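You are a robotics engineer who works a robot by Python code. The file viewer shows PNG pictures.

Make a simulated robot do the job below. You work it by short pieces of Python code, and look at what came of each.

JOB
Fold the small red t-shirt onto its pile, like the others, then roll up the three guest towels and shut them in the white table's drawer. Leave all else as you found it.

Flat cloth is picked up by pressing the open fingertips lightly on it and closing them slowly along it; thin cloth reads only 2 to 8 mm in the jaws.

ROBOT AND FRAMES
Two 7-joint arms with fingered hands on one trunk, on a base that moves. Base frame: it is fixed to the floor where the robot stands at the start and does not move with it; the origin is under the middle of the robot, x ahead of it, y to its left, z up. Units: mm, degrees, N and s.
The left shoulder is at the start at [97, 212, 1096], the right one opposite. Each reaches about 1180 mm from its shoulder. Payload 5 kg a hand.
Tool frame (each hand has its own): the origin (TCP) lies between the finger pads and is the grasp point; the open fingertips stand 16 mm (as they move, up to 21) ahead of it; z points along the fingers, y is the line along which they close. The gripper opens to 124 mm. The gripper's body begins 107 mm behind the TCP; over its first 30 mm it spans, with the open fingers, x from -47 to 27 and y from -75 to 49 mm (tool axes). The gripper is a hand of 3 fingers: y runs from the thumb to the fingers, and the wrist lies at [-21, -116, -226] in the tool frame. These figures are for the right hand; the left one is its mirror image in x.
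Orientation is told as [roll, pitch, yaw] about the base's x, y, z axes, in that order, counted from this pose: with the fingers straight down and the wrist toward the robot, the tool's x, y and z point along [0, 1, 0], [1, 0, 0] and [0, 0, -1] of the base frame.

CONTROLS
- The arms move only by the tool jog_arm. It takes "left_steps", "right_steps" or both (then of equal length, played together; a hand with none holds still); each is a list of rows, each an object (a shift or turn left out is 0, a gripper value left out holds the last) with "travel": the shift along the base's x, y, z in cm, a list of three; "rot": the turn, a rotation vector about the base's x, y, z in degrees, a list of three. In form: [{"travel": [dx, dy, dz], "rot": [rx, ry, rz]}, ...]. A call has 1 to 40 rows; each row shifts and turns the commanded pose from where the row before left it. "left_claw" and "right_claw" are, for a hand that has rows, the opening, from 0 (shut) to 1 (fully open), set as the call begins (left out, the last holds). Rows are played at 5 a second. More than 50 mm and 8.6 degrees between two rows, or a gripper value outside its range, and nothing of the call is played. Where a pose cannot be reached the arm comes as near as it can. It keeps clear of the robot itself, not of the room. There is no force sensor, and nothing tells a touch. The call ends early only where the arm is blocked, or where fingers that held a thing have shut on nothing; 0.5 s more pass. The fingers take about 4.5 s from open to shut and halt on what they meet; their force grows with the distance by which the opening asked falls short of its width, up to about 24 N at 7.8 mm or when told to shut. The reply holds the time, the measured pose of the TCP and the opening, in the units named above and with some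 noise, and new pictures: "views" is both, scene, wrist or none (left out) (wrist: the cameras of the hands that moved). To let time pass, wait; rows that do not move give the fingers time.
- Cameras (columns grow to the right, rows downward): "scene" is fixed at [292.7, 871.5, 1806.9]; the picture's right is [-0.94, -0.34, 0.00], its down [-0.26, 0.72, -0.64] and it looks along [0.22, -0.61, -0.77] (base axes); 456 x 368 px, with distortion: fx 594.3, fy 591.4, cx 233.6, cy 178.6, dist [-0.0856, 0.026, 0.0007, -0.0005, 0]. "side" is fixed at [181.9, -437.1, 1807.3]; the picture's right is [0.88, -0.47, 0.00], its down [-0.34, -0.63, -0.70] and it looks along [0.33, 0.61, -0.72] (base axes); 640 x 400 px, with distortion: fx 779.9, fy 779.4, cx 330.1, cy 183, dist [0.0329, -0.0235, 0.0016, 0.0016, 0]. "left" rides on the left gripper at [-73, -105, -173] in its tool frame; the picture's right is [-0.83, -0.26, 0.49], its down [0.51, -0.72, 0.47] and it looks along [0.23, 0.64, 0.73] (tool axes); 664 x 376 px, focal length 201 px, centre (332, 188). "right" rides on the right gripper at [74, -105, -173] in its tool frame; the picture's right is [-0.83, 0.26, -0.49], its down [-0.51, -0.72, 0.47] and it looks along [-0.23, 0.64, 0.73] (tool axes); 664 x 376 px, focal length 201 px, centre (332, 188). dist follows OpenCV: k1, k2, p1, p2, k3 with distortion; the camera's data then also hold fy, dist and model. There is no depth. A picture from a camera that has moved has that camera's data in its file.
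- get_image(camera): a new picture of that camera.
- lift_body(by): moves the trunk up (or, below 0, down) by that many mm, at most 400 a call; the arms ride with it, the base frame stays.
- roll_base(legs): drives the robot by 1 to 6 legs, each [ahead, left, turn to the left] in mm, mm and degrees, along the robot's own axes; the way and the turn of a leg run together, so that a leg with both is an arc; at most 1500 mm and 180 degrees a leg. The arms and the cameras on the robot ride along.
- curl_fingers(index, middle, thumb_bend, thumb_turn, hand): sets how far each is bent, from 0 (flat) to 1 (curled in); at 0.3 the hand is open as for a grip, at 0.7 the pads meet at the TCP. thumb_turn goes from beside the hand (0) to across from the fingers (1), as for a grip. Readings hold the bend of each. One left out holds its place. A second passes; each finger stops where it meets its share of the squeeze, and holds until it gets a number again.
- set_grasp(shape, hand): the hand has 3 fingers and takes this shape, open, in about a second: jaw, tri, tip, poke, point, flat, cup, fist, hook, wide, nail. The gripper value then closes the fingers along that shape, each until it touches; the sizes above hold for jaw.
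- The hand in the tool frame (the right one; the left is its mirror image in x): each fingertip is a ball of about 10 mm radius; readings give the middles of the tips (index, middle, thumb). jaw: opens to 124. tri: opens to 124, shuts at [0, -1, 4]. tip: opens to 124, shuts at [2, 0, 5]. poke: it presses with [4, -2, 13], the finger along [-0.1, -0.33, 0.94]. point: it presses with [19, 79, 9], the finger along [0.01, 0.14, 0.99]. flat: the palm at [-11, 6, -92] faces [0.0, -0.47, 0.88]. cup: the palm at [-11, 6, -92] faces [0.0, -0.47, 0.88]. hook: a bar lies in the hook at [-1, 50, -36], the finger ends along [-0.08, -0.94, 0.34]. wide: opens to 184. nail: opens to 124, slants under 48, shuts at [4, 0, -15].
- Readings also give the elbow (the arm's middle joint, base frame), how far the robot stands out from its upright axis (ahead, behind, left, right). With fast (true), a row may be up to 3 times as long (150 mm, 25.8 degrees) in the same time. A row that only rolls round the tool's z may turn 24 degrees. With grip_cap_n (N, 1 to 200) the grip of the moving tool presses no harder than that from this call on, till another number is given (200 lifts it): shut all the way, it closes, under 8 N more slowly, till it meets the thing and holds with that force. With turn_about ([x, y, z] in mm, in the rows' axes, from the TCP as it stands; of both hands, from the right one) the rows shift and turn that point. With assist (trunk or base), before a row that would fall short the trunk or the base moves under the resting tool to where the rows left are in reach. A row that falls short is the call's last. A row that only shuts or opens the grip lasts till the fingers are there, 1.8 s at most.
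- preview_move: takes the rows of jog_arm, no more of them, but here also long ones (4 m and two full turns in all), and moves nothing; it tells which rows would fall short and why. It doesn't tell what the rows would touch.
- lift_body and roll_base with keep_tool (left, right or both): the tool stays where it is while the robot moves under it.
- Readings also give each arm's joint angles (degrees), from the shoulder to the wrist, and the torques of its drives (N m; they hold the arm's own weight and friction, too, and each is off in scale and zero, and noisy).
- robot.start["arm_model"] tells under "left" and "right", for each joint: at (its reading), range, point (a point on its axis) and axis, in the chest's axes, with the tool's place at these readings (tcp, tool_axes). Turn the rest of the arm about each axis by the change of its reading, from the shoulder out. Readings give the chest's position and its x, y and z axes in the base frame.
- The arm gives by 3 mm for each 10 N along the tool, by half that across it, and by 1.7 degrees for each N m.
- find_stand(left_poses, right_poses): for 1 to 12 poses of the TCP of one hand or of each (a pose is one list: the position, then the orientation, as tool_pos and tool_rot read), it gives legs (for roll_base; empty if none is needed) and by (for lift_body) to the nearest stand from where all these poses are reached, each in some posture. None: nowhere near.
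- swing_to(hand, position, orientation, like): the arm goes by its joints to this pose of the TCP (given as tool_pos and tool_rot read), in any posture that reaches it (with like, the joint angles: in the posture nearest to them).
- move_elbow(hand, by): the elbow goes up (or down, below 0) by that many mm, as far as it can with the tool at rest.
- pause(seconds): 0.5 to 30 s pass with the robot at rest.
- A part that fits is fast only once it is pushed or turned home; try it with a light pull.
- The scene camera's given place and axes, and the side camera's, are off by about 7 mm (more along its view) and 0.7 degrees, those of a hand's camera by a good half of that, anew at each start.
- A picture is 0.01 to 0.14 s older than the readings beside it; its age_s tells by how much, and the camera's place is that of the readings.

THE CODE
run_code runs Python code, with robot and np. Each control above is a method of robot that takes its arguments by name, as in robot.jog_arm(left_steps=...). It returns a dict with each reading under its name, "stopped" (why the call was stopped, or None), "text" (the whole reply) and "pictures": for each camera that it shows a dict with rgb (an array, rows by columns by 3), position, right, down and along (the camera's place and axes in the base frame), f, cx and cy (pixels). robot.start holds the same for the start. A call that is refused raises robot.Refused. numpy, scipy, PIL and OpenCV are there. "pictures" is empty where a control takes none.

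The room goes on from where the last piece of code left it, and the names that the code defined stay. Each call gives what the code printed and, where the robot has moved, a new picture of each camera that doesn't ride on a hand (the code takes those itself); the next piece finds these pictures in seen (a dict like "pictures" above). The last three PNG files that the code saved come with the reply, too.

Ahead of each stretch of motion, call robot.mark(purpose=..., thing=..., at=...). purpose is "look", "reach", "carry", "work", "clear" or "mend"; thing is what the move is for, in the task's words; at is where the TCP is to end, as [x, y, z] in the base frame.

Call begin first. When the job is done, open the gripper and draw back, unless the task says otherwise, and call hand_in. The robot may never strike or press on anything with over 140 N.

Request:
begin()

```text
The code runs in /workdir/runs/start0.
time: 0.0
left_tool_pos: [553.6, 521.4, 970.3]
left_tool_rot: [0.1, 0.3, 0.2]
left_width: 123.7
left_shape: jaw
left_bend: [0.3, 0.3, 0.3, 0.97]
left_fingertips: [[-9.4, 70.8, 4.7], [15.6, 71.1, 5.0], [0.4, -72.7, 2.2]]
left_joint angles: [32.7, 65.3, 36.1, 125.6, 71.0, -96.0, 19.3]
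left_joint torques: [12.69, 26.78, 17.98, 0.94, -0.03, 1.29, 0.11]
left_elbow: [116.8, 655.1, 914.1]
right_tool_pos: [640.7, -98.7, 1002.7]
right_tool_rot: [-0.1, -0.2, -0.4]
right_width: 123.7
right_shape: jaw
right_bend: [0.3, 0.3, 0.3, 0.97]
right_fingertips: [[9.2, 71.4, 4.0], [-16.5, 72.0, 4.4], [0.0, -72.7, 2.3]]
right_joint angles: [126.6, 47.2, -71.8, 129.8, 65.4, -98.0, 77.2]
right_joint torques: [46.11, 1.47, 21.17, -2.38, -1.21, 0.29, -0.14]
right_elbow: [447.0, -540.0, 1112.9]
trunk travel left (down, up): [-285.0, 278.0]
robot x, y, heading: [3.2, -1.8, -0.3]
stands out: [740.0, 300.0, 740.0, 620.0]
chest position: [80.6, -0.2, 1108.0]
chest axes: [[0.8125, -0.0001, -0.583], [0.0001, 1.0, 0.0], [0.583, 0.0, 0.8125]]
at 0 s; pictures: scene, side
```

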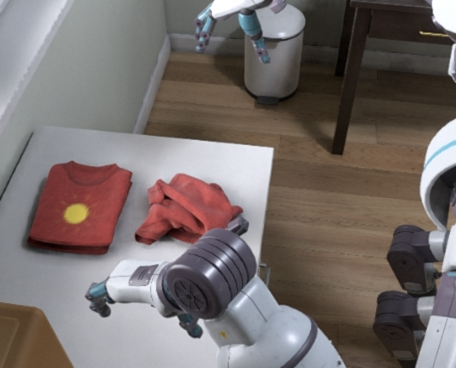

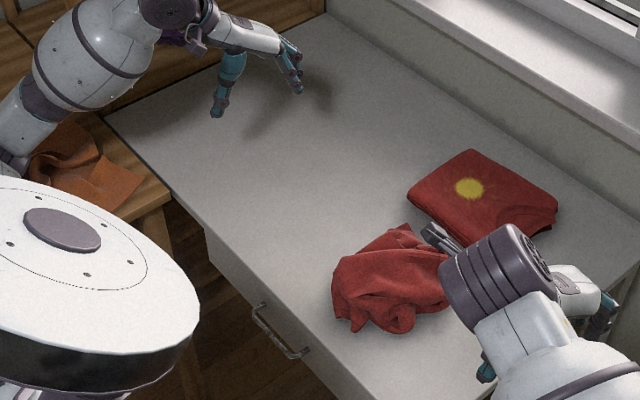

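```python
from PIL import Image
import cv2, json
print(robot.start.keys())
def save(p,name,s=1):
    im=Image.fromarray(p['rgb'])
    if s!=1: im=im.resize((int(im.width*s),int(im.height*s)),Image.LANCZOS)
    im.save(name)
P={}
for c in ['scene','side','left','right']:
    r=robot.get_image(camera=c)
    P[c]=r['pictures'][c]
    print(c,{k:v for k,v in P[c].items() if k!='rgb'})
save(P['left'],'l.png',2);save(P['right'],'r.png',2);save(P['side'],'side.png',2);save(P['scene'],'scene.png',3)
print(robot.start['arm_model'])
```

```text
dict_keys(['stopped', 'text', 'time', 'left_tool_pos', 'left_tool_rot', 'left_width', 'left_shape', 'left_bend', 'left_fingertips', 'left_joint angles', 'left_joint torques', 'left_elbow', 'right_tool_pos', 'right_tool_rot', 'right_width', 'right_shape', 'right_bend', 'right_fingertips', 'right_joint angles', 'right_joint torques', 'right_elbow', 'trunk travel left (down, up)', 'robot x, y, heading', 'stands out', 'chest position', 'chest axes', 'pictures', 'arm_model'])
scene {'position': array([ 292.7,  871.5, 1806.9]), 'right': array([-0.9412, -0.3379,  0.    ]), 'down': array([-0.2588,  0.7208, -0.643 ]), 'along': array([ 0.2173, -0.6052, -0.7659]), 'f': 594.3, 'cx': 233.6, 'cy': 178.6, 'fy': 591.4, 'dist': array([-0.0856,  0.026 ,  0.0007, -0.0005,  0.    ]), 'model': 'radial', 'age_s': 0.05}
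side {'position': array([ 181.9, -437.1, 1807.3]), 'right': array([ 0.8827, -0.47  ,  0.    ]), 'down': array([-0.3377, -0.6343, -0.6955]), 'along': array([ 0.3269,  0.6139, -0.7186]), 'f': 779.9, 'cx': 330.1, 'cy': 183.0, 'fy': 779.4, 'dist': array([ 0.0329, -0.0235,  0.0016,  0.0016,  0.    ]), 'model': 'radial', 'age_s': 0.04}
left {'position': array([ 449.9,  447.5, 1144.4]), 'right': array([-0.2632, -0.8301, -0.4915]), 'down': array([-0.7257,  0.506 , -0.4661]), 'along': array([ 0.6356,  0.2341, -0.7356]), 'f': 200.8, 'cx': 332.0, 'cy': 188.0, 'age_s': 0.048}
right {'position': array([ 536.4,  -24.1, 1175.7]), 'right': array([ 0.255 , -0.8309,  0.4946]), 'down': array([-0.7243, -0.5029, -0.4715]), 'along': array([ 0.6405, -0.238 , -0.7301]), 'f': 200.8, 'cx': 332.0, 'cy': 188.0, 'age_s': 0.05}
{'left': {'at': [32.67, 65.26, 36.12, 125.58, 70.95, -95.95, 19.32], 'range': [[-66.0, 170.0], [-23.0, 147.0], [-147.0, 147.0], [2.0, 144.0], [-164.0, 164.0], [-115.0, 115.0], [-172.0, 172.0]], 'point': [[20.0, 127.9, 0.0], [20.0, 211.7, 0.0], [52.4, 342.1, -50.6], [142.1, 655.1, -136.7], [183.2, 640.4, 2.4], [239.3, 542.0, 280.5], [291.7, 542.2, 263.9]], 'axis': [[0.0, -1.0, 0.0], [0.8418, 0.0, 0.5398], [-0.2259, -0.9082, 0.3523], [0.8922, -0.338, -0.2994], [-0.1866, 0.3278, -0.9261], [-0.0975, -0.9442, -0.3145], [-0.953, -0.0026, 0.303]], 'slides': [False, False, False, False, False, False, False], 'tcp': [464.3, 521.2, 163.7], 'tool_axes': [[-0.0029, 1.0, -0.0007], [0.8155, 0.0028, 0.5787], [0.5787, 0.0011, -0.8155]]}, 'right': {'at': [126.61, 47.21, -71.79, 129.78, 65.44, -98.03, 77.19], 'range': [[-66.0, 170.0], [-23.0, 147.0], [-147.0, 147.0], [2.0, 144.0], [-164.0, 164.0], [-115.0, 115.0], [-172.0, 172.0]], 'point': [[20.0, -128.0, 0.0], [20.0, -211.7, 0.0], [98.3, -317.0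, 58.1], [294.3, -539.6, 217.8], [309.1, -408.6, 280.0], [290.5, -118.7, 356.0], [343.0, -119.0, 339.7]], 'axis': [[0.0, -1.0, 0.0], [0.5964, 0.0, -0.8027], [0.5453, -0.7338, 0.4052], [-0.7506, -0.2123, 0.6258], [-0.0621, 0.9655, 0.253], [0.2864, -0.2256, 0.9312], [0.9554, -0.0059, -0.2953]], 'slides': [False, False, False, False, False, False, False], 'tcp': [516.5, -98.6, 240.9], 'tool_axes': [[0.0068, 1.0, 0.002], [0.8108, -0.0067, 0.5853], [0.5853, -0.0024, -0.8108]]}}
at 0 s; pictures: r.png, side.png, scene.png
```

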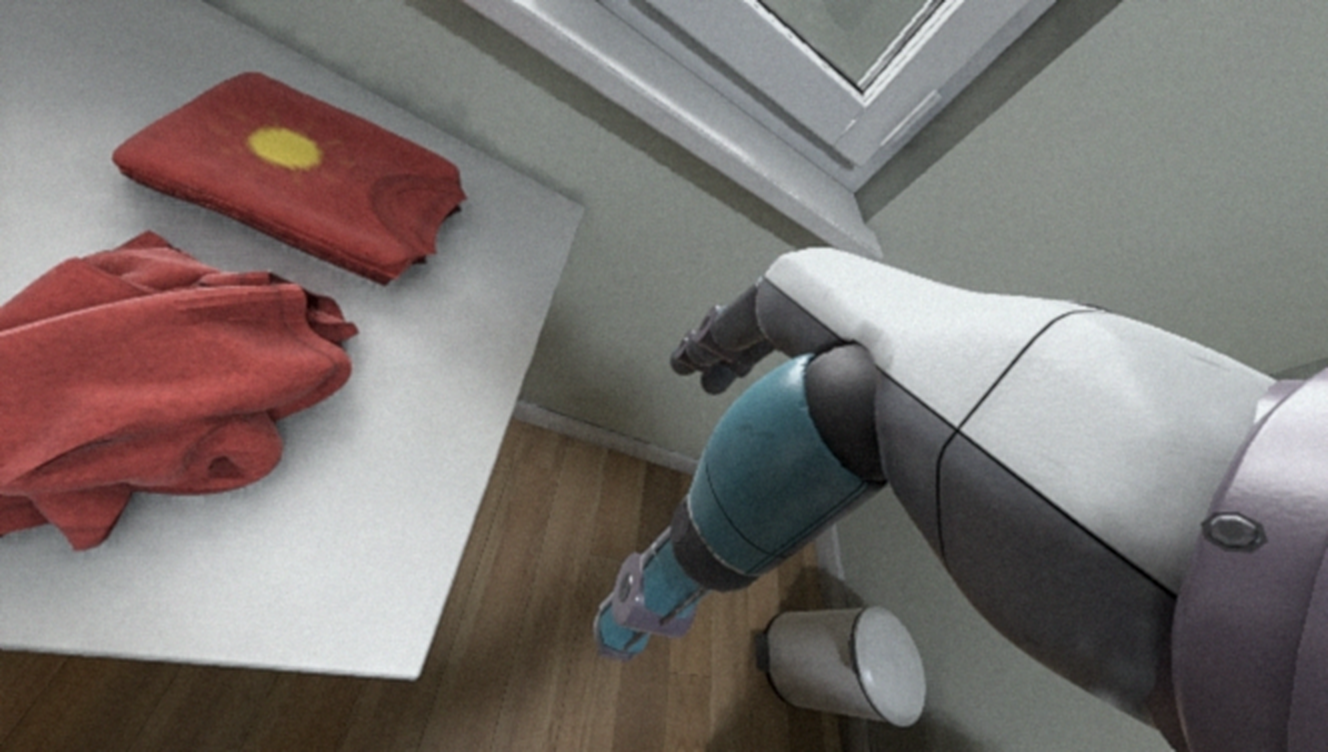

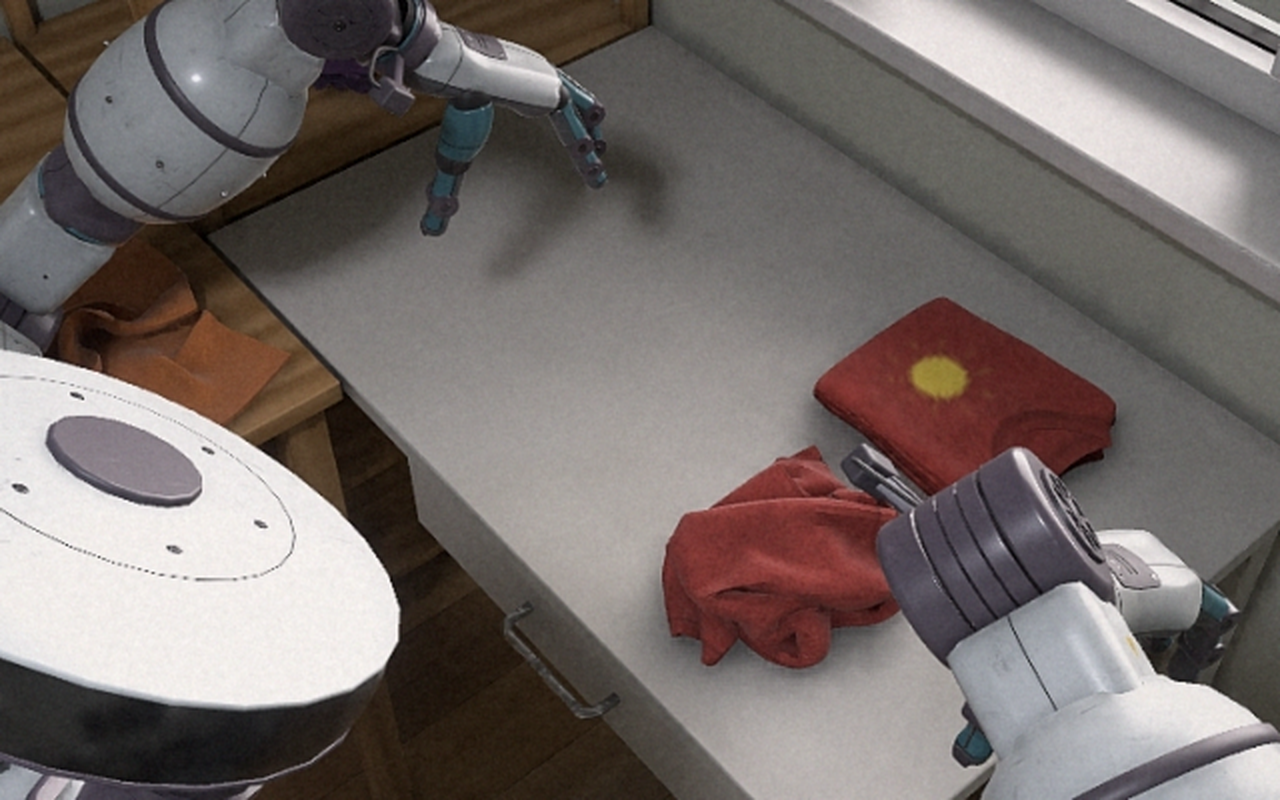

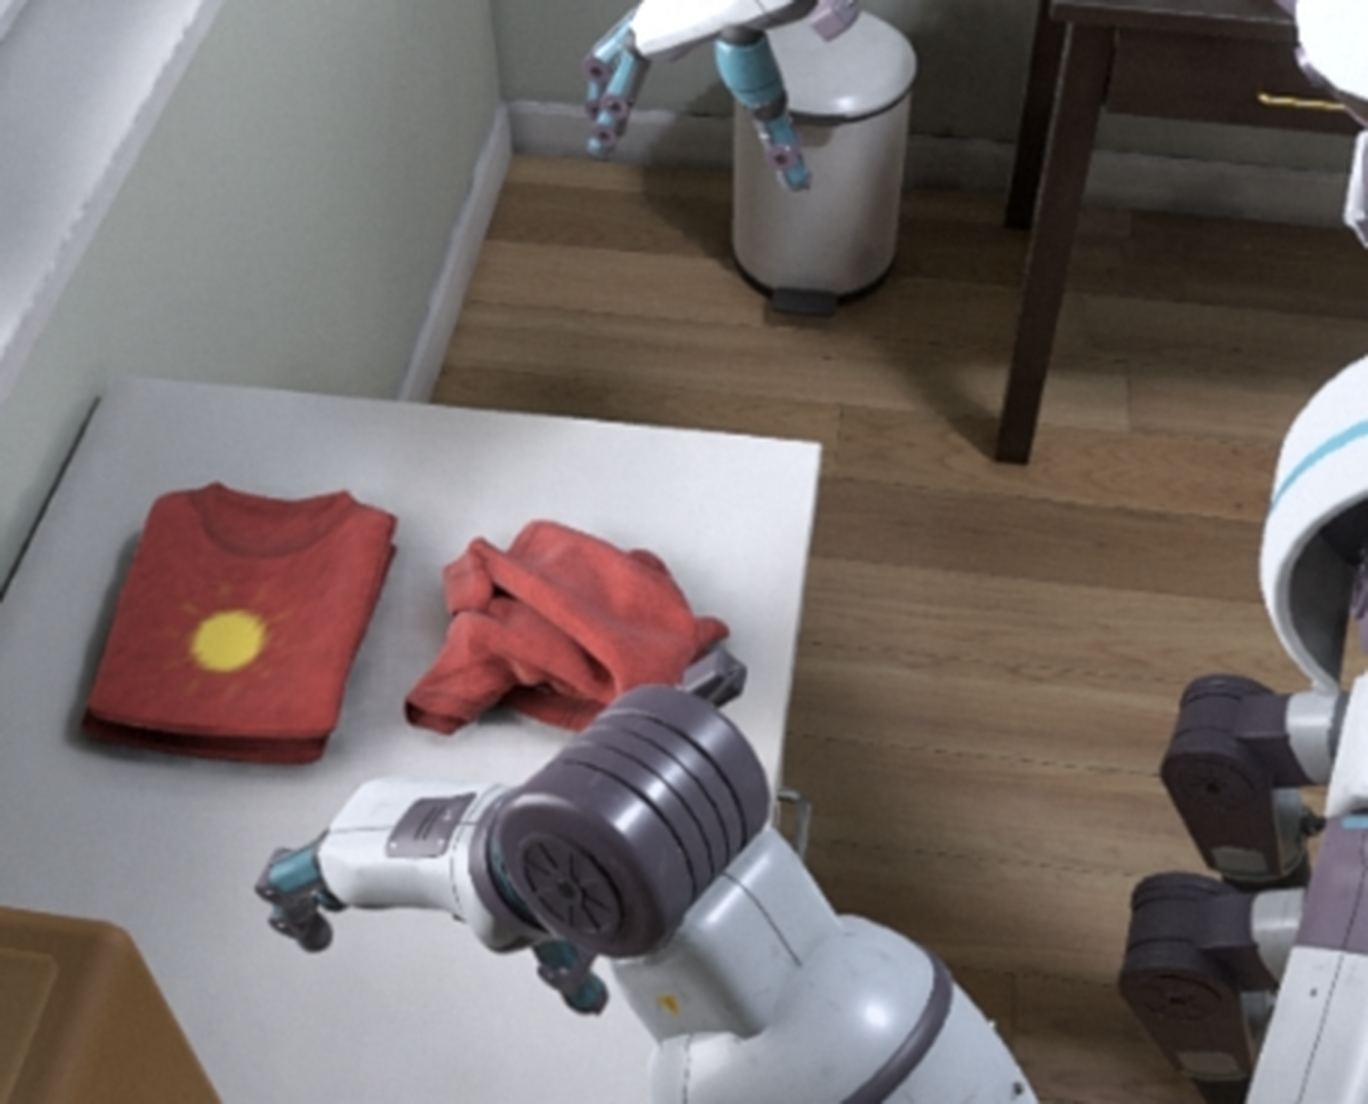

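View /workdir/runs/start0/l.png

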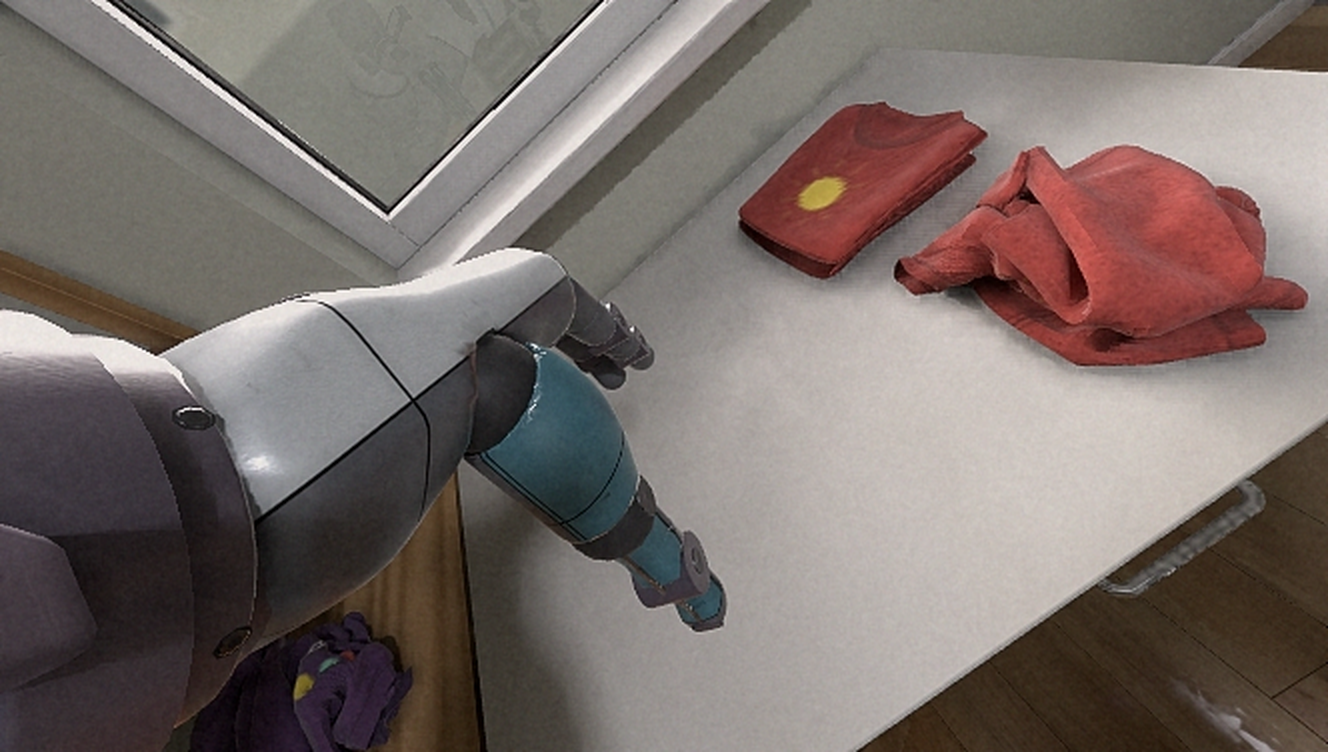

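```python
from scipy.spatial.transform import Rotation as Rot
def ray(p,u,v):
    fy=p.get('fy',p['f'])
    if 'dist' in p and p['dist'] is not None:
        K=np.array([[p['f'],0,p['cx']],[0,fy,p['cy']],[0,0,1]])
        xy=cv2.undistortPoints(np.array([[[u,v]]],float),K,np.array(p['dist'],float))[0,0]
    else:
        xy=np.array([(u-p['cx'])/p['f'],(v-p['cy'])/fy])
    d=np.array(p['along'])+xy[0]*np.array(p['right'])+xy[1]*np.array(p['down'])
    return np.array(p['position'],float),d/np.linalg.norm(d)
def onz(p,u,v,z):
    o,d=ray(p,u,v); return o+d*(z-o[2])/d[2]
def proj(p,X):
    X=np.atleast_2d(np.array(X,float))-p['position']
    c=np.stack([X@p['right'],X@p['down'],X@p['along']],1)
    x=c[:,0]/c[:,2];y=c[:,1]/c[:,2]
    if 'dist' in p:
        k1,k2,p1,p2,k3=p['dist'];r2=x*x+y*y
        k=1+k1*r2+k2*r2**2+k3*r2**3
        x,y=x*k+2*p1*x*y+p2*(r2+2*x*x),y*k+p1*(r2+2*y*y)+2*p2*x*y
    return np.stack([p['cx']+p['f']*x,p['cy']+p.get('fy',p['f'])*y],1)
def tri(obs):
    A=np.zeros((3,3));b=np.zeros(3);R=[]
    for p,u,v in obs:
        o,d=ray(p,u,v);M=np.eye(3)-np.outer(d,d);A+=M;b+=M@o;R.append((o,M))
    X=np.linalg.solve(A,b)
    return X.round(1),[round(float(np.linalg.norm(M@(X-o))),1) for o,M in R]
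S,D,L,Rr=P['scene'],P['side'],P['left'],P['right']
P0=dict(P)
print('sun',tri([(S,228/3,641/3),(D,939/2,377/2),(L,822/2,193/2),(Rr,284/2,148/2)]))
print('near right corner',tri([(S,821/3,444/3),(Rr,418/2,680/2)]))
print('far right corner',tri([(S,110/3,378/3),(L,885/2,47/2),(Rr,584/2,207/2)]))
print('handle r',tri([(S,805/3,797/3),(D,583/2,714/2),(L,1260/2,500/2)]))
print('handle l',tri([(D,508/2,627/2),(L,1130/2,592/2)]))
print('sleeve',tri([(S,408/3,705/3),(D,813/2,447/2),(L,897/2,265/2),(Rr,151/2,232/2)]))
print('pile corner near left',tri([(S,328/3,735/3),(D,816/2,388/2),(L,834/2,262/2),(Rr,114/2,157/2)]))
```

```text
sun (array([849.1, 293.4, 813.6]), [4.6, 7.2, 4.6, 5.2])
near right corner (array([521.8, -53.5, 789.7]), [3.3, 3.3])
far right corner (array([1101.6,   63.4,  774.3]), [3.3, 4.7, 2.7])
handle r (array([453.2, 201. , 683.6]), [5.5, 3.6, 5.6])
handle l (array([431.5, 311. , 679.1]), [0.4, 0.4])
sleeve (array([717.3, 289.3, 794.8]), [5.0, 7.4, 6.1, 5.5])
pile corner near left (array([748.9, 336.8, 812. ]), [2.7, 9.5, 3.8, 7.4])
at 0 s; pictures: none, as the robot has not moved
```

```python
def ortho(p,z,x0=250,x1=1150,y0=-150,y1=1150,s=1.0,grid=True):
    xs=np.arange(x1,x0,-1/s);ys=np.arange(y1,y0,-1/s)
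    Y,X=np.meshgrid(ys,xs)
    W=np.stack([X.ravel(),Y.ravel(),np.full(X.size,z)],1)
    uv=proj(p,W)
    behind=((W-p['position'])@p['along'])<=0
    c=(W-p['position']); ang=(c@p['along'])/np.linalg.norm(c,axis=1)
    uv[behind|((ang<0.7)&('dist' in p))]=-10
    uv=uv.astype(np.float32)
    im=cv2.remap(p['rgb'],uv[:,0].reshape(X.shape),uv[:,1].reshape(X.shape),cv2.INTER_CUBIC)
    im=np.ascontiguousarray(im)
    if grid:
        ov=im.copy()
        for x in range(int(np.ceil(x0/100)*100),int(x1)+1,100):
            r=int((x1-x)*s);cv2.line(ov,(0,r),(im.shape[1],r),(0,255,255),1);cv2.putText(im,str(x),(2,r-2),0,0.45,(255,255,0),1);cv2.putText(ov,str(x),(2,r-2),0,0.45,(255,255,0),1)
        for y in range(int(np.ceil(y0/100)*100),int(y1)+1,100):
            c=int((y1-y)*s);cv2.line(ov,(c,0),(c,im.shape[0]),(0,255,255),1);cv2.putText(im,str(y),(c+2,12),0,0.45,(255,255,0),1);cv2.putText(ov,str(y),(c+2,12),0,0.45,(255,255,0),1)
        im=cv2.addWeighted(im,0.7,ov,0.3,0)
    return im
for n in ['side','scene','left']:
    Image.fromarray(ortho(P[n],780)).save(f'o_{n}.png')
```

```text
at 0 s; pictures: o_side.png, o_scene.png, o_left.png
```

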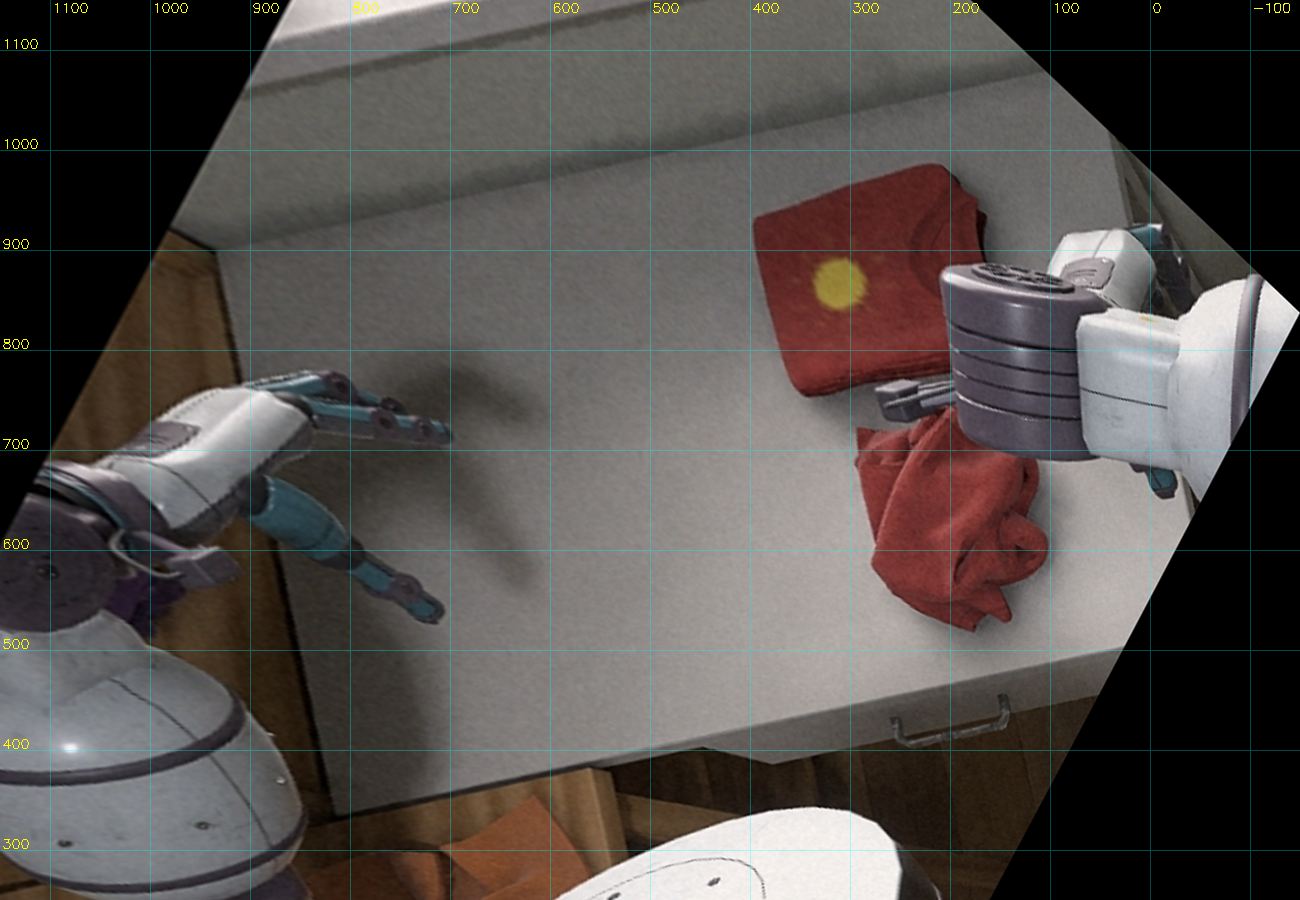

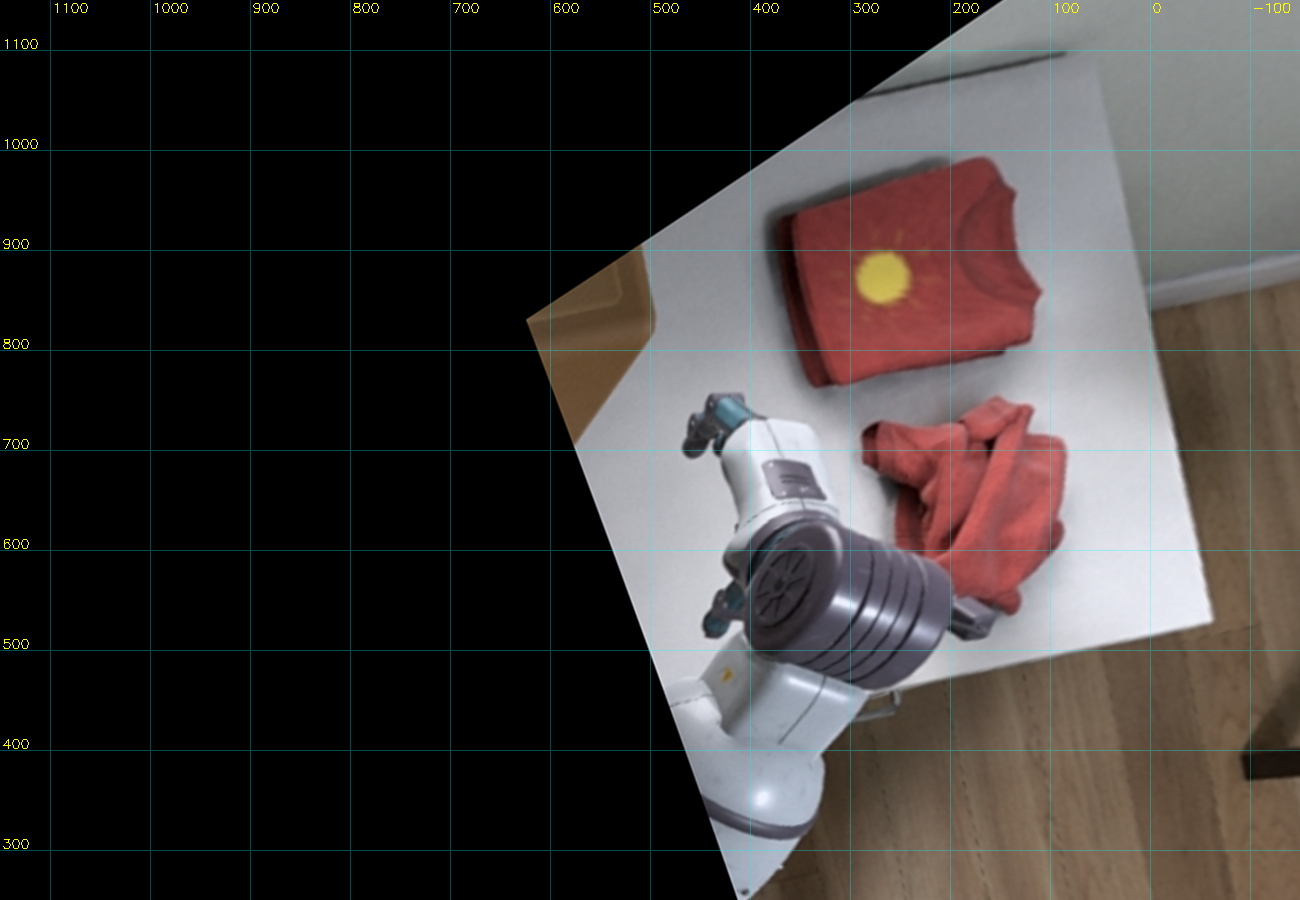

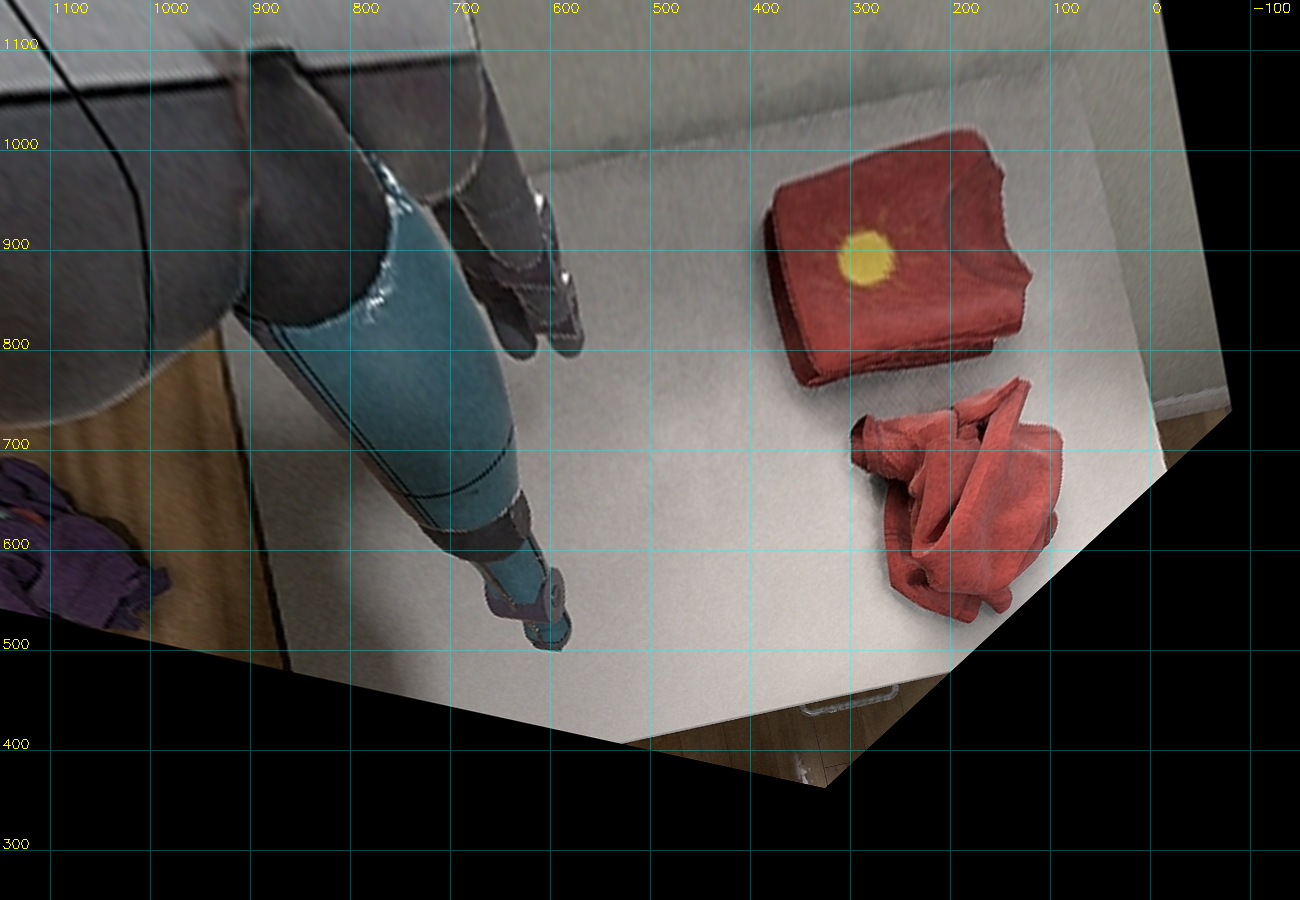

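```python
def grab(c,n=6):
    ps=[robot.get_image(camera=c)['pictures'][c] for i in range(n)]
    p=dict(ps[-1]);p['rgb']=np.mean([q['rgb'].astype(float) for q in ps],0).round().astype(np.uint8)
    for k in ['position','right','down','along']:
        p[k]=np.mean([q[k] for q in ps],0)
    return p
def crop(p,u0,v0,u1,v1,s,name,gamma=1.0,ticks=True):
    a=p['rgb'][v0:v1,u0:u1]
    a=(255*(a/255.)**gamma).astype(np.uint8)
    im=np.array(Image.fromarray(a).resize(((u1-u0)*s,(v1-v0)*s),Image.BICUBIC))
    if ticks:
        for u in range((u0//20+1)*20,u1,20):
            x=int((u-u0+.5)*s);cv2.line(im,(x,0),(x,8),(255,255,0),1);cv2.putText(im,str(u),(x-12,20),0,0.4,(255,255,0),1)
        for v in range((v0//20+1)*20,v1,20):
            y=int((v-v0+.5)*s);cv2.line(im,(0,y),(8,y),(255,255,0),1);cv2.putText(im,str(v),(10,y+4),0,0.4,(255,255,0),1)
    Image.fromarray(im).save(name)
P0={c:grab(c) for c in ['scene','side','left','right']}
crop(P0['side'],0,0,260,280,4,'a.png',0.7)
crop(P0['left'],350,20,664,220,4,'b.png',0.9)
crop(P0['right'],0,20,260,300,4,'c.png',0.9)
```

```text
at 0 s; pictures: a.png, b.png, c.png
```

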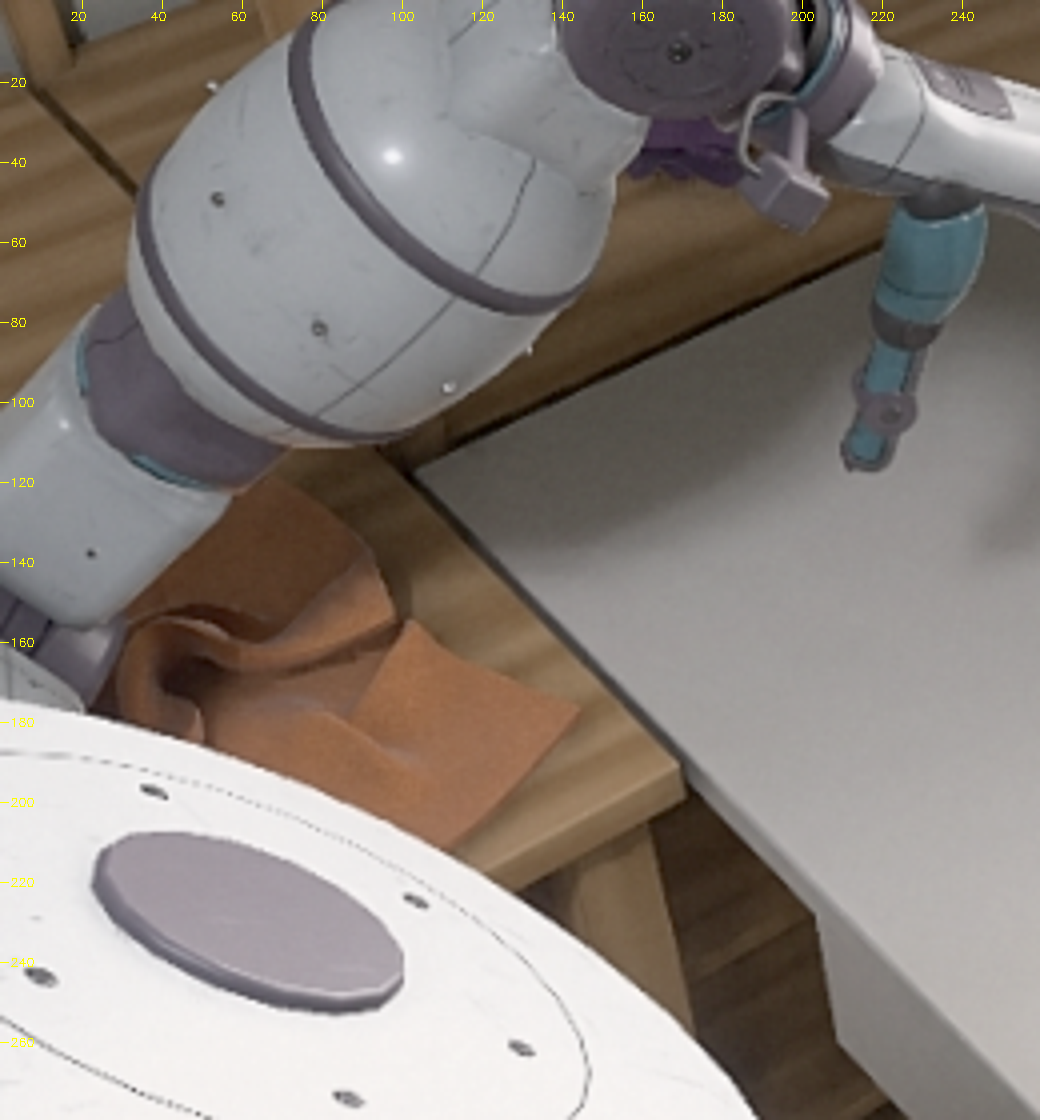

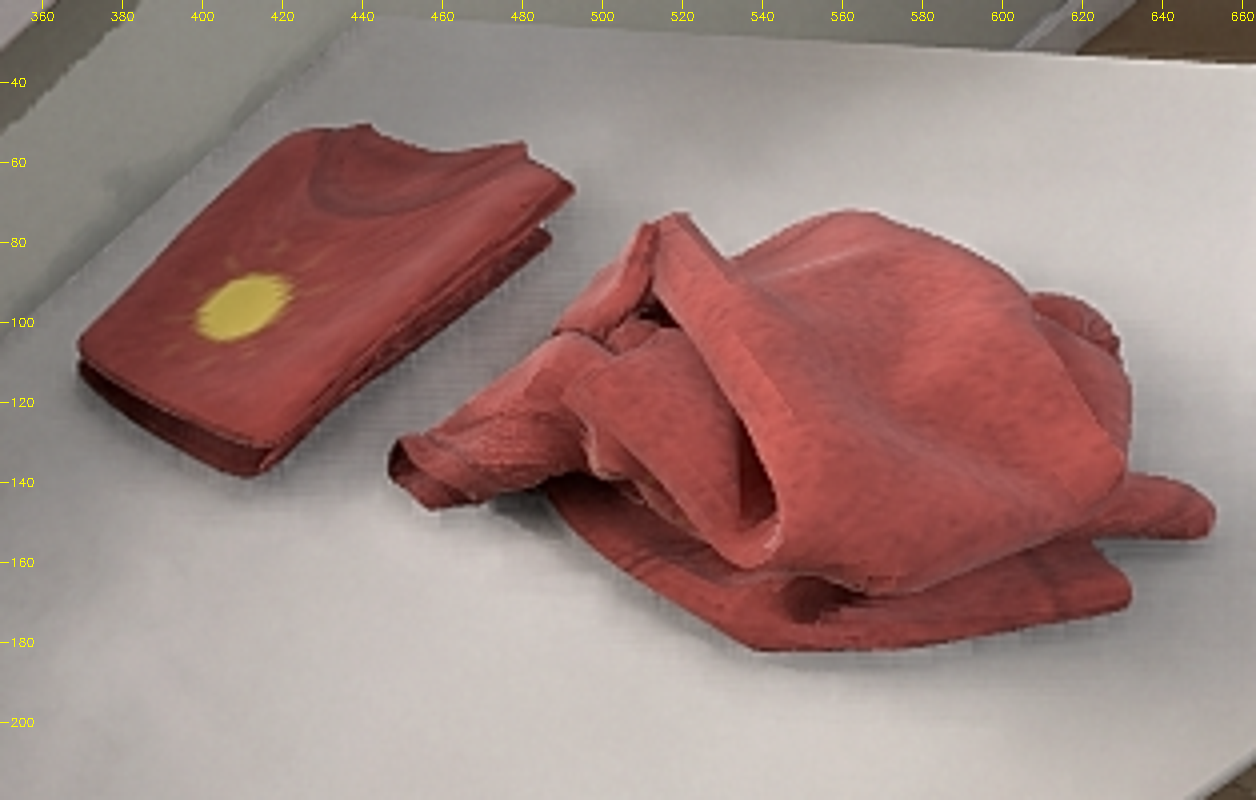

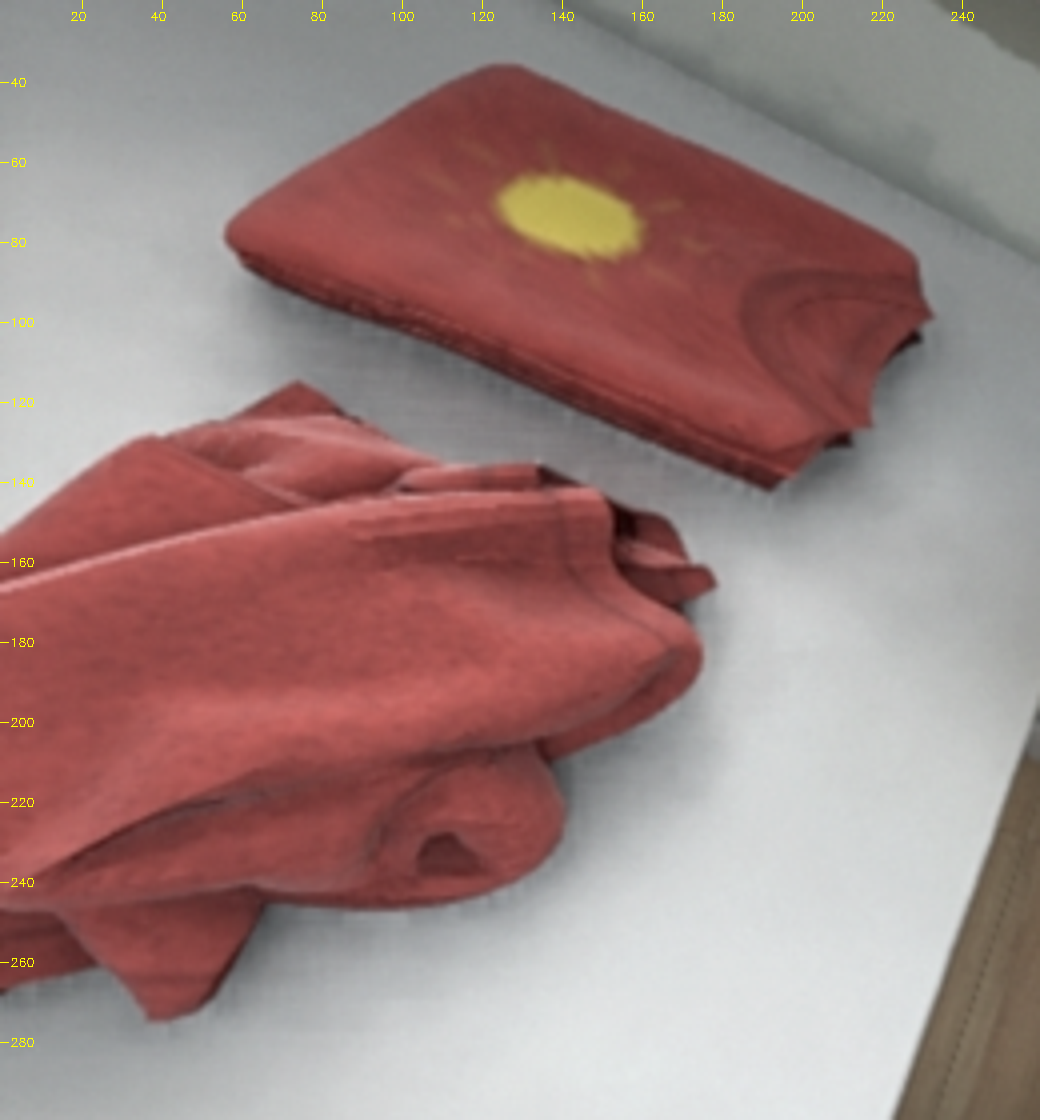

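```python
crop(P0['scene'],10,110,290,290,5,'a.png',0.9)
crop(P0['side'],310,130,570,370,5,'b.png',0.7)
```

```text
at 0 s; pictures: a.png, b.png
```

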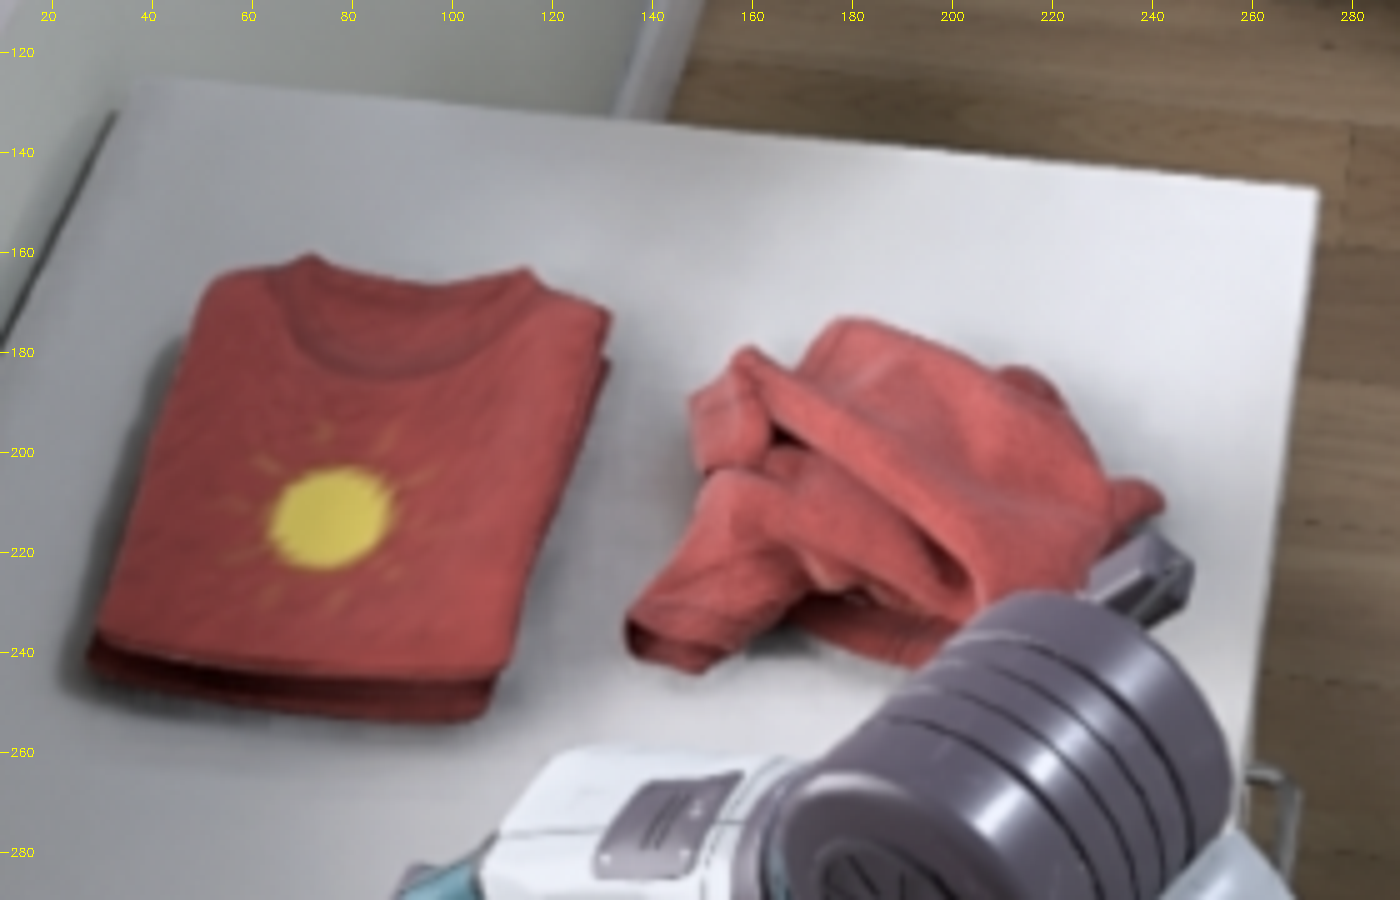

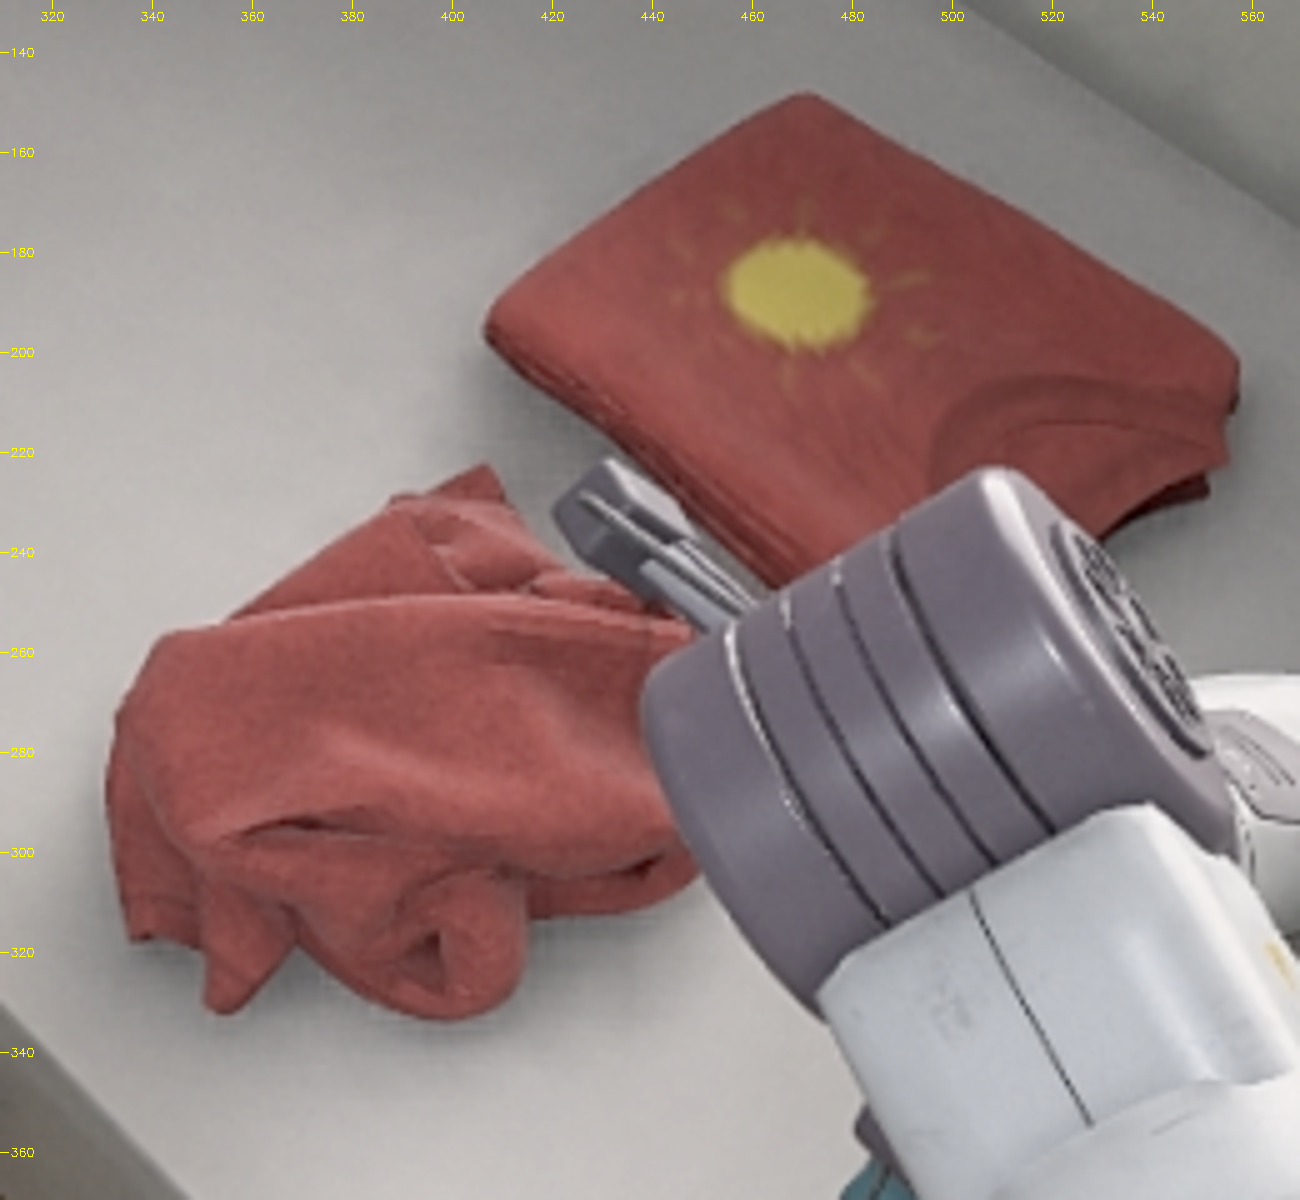

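```python
R0=np.array([[0,1,0],[1,0,0],[0,0,-1]],float).T
def Rtool(rpy): return Rot.from_euler('xyz',rpy,degrees=True).as_matrix()@R0
def rpy_of(R): return Rot.from_matrix(R@R0.T).as_euler('xyz',degrees=True)
def state(n=5):
    rs=[robot.get_image(camera='scene') for i in range(n)]
    o=dict(rs[-1])
    for k in o:
        if k.endswith(('tool_pos','fingertips','torques','bend','angles')): o[k]=np.mean([r[k] for r in rs],0)
    for h in ['left','right']:
        o[h+'_R']=Rot.from_matrix([Rtool(r[h+'_tool_rot']) for r in rs]).mean().as_matrix()
    return o
st0=state(8)
def tips(st,h): return np.array(st[h+'_tool_pos'])+np.array(st[h+'_fingertips'])@st[h+'_R'].T
def tiles(items,name,half=30,s=6,gamma=0.7,cols=4):
    T=[]
    for p,Xs in items:
        uv=proj(p,Xs);c=uv.mean(0).round().astype(int)
        a=cv2.copyMakeBorder(p['rgb'],200,200,200,200,cv2.BORDER_CONSTANT)[c[1]-half+200:c[1]+half+200,c[0]-half+200:c[0]+half+200]
        if a.shape[:2]!=(2*half,2*half): a=np.zeros((2*half,2*half,3),np.uint8)
        a=(255*(a/255.)**gamma).astype(np.uint8)
        im=cv2.resize(a,None,fx=s,fy=s,interpolation=cv2.INTER_CUBIC)
        for X,q in zip(np.atleast_2d(Xs),uv):
            r=10*p['f']/((X-p['position'])@p['along'])
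            cv2.circle(im,(int((q[0]-c[0]+half+.5)*s),int((q[1]-c[1]+half+.5)*s)),int(r*s),(255,255,0),1)
        cv2.putText(im,f'{c[0]-half},{c[1]-half}',(2,12),0,0.45,(255,255,0),1)
        T.append(im)
    while len(T)%cols: T.append(np.zeros_like(T[0]))
    Image.fromarray(np.vstack([np.hstack(T[i:i+cols]) for i in range(0,len(T),cols)])).save(name)
tl,tr=tips(st0,'left'),tips(st0,'right')
tiles([(P0[c],X) for c in ['scene','side'] for X in [tl[:2],tl[2:],tr[:2],tr[2:]]]+[(P0['left'],tl[:2]),(P0['left'],tl[2:]),(P0['right'],tr[:2]),(P0['right'],tr[2:])],'a.png')
for c in ['scene','side']: print(c,proj(P0[c],np.vstack([tl,tr])).round(1))
print(proj(P0['left'],tl).round(1),proj(P0['right'],tr).round(1))
print(robot.get_image(camera='scene')['time'])
```

```text
Traceback (most recent call last):
  File "code6", line 13, in <module>
    st0=state(8)
  File "code6", line 11, in state
    o[h+'_R']=Rot.from_matrix([Rtool(r[h+'_tool_rot']) for r in rs]).mean().as_matrix()
                                     ~^^^^^^^^^^^^^^^
KeyError: 'left_tool_rot'
at 0 s; pictures: none, as the robot has not moved
```

```python
print(robot.get_image(camera='scene').keys())
def tips(st,h): return np.array(st[h+'_tool_pos'])+np.array(st[h+'_fingertips'])@Rtool(st[h+'_tool_rot']).T
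st0=robot.start
def tiles(items,name,half=30,s=6,gamma=0.7,cols=4):
    T=[]
    for p,Xs in items:
        uv=proj(p,Xs);c=uv.mean(0).round().astype(int)
        a=cv2.copyMakeBorder(p['rgb'],200,200,200,200,cv2.BORDER_CONSTANT)[c[1]-half+200:c[1]+half+200,c[0]-half+200:c[0]+half+200]
        if a.shape[:2]!=(2*half,2*half): a=np.zeros((2*half,2*half,3),np.uint8)
        a=(255*(a/255.)**gamma).astype(np.uint8)
        im=cv2.resize(a,None,fx=s,fy=s,interpolation=cv2.INTER_CUBIC)
        for X,q in zip(np.atleast_2d(Xs),uv):
            r=10*p['f']/((X-p['position'])@p['along'])
            cv2.circle(im,(int((q[0]-c[0]+half+.5)*s),int((q[1]-c[1]+half+.5)*s)),int(r*s),(255,255,0),1)
        cv2.putText(im,f'{c[0]-half},{c[1]-half}',(2,12),0,0.45,(255,255,0),1)
        T.append(im)
    while len(T)%cols: T.append(np.zeros_like(T[0]))
    Image.fromarray(np.vstack([np.hstack(T[i:i+cols]) for i in range(0,len(T),cols)])).save(name)
tl,tr=tips(st0,'left'),tips(st0,'right')
tiles([(P0[c],X) for c in ['scene','side'] for X in [tl[:2],tl[2:],tr[:2],tr[2:]]]+[(P0['left'],tl[:2]),(P0['left'],tl[2:]),(P0['right'],tr[:2]),(P0['right'],tr[2:])],'a.png')
for c in ['scene','side']: print(c,proj(P0[c],np.vstack([tl,tr])).round(1))
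print(proj(P0['left'],tl).round(1),proj(P0['right'],tr).round(1))
try:
    r=robot.preview_move(left_steps=[{'travel':[0,0,0]}]);print(r['text'],r.keys())
except Exception as e: print(e)
```

```text
dict_keys(['stopped', 'text', 'taken', 'pictures'])
scene [[113.  302.2]
 [105.6 315.6]
 [194.7 335.1]
 [201.6  50.1]
 [205.7  43.4]
 [265.7  61.5]]
side [[297.6  86. ]
 [291.3  78. ]
 [217.2 107.1]
 [577.4 315.2]
 [591.9 330.9]
 [485.7 368.1]]
[[323.  179.9]
 [307.4 189.7]
 [352.3 305. ]] [[341.5 179.6]
 [357.4 189.5]
 [311.2 305.5]]
every row is in reach
left fingertips at the last pose, as now bent (base frame): [[624.0, 512.0, 966.0], [624.0, 537.0, 965.0], [481.0, 521.0, 969.0]] dict_keys(['stopped', 'text', 'every row is in reach', 'left fingertips at the last pose, as now bent (base frame)', 'pictures'])
at 0 s; pictures: scene, side, a.png
```

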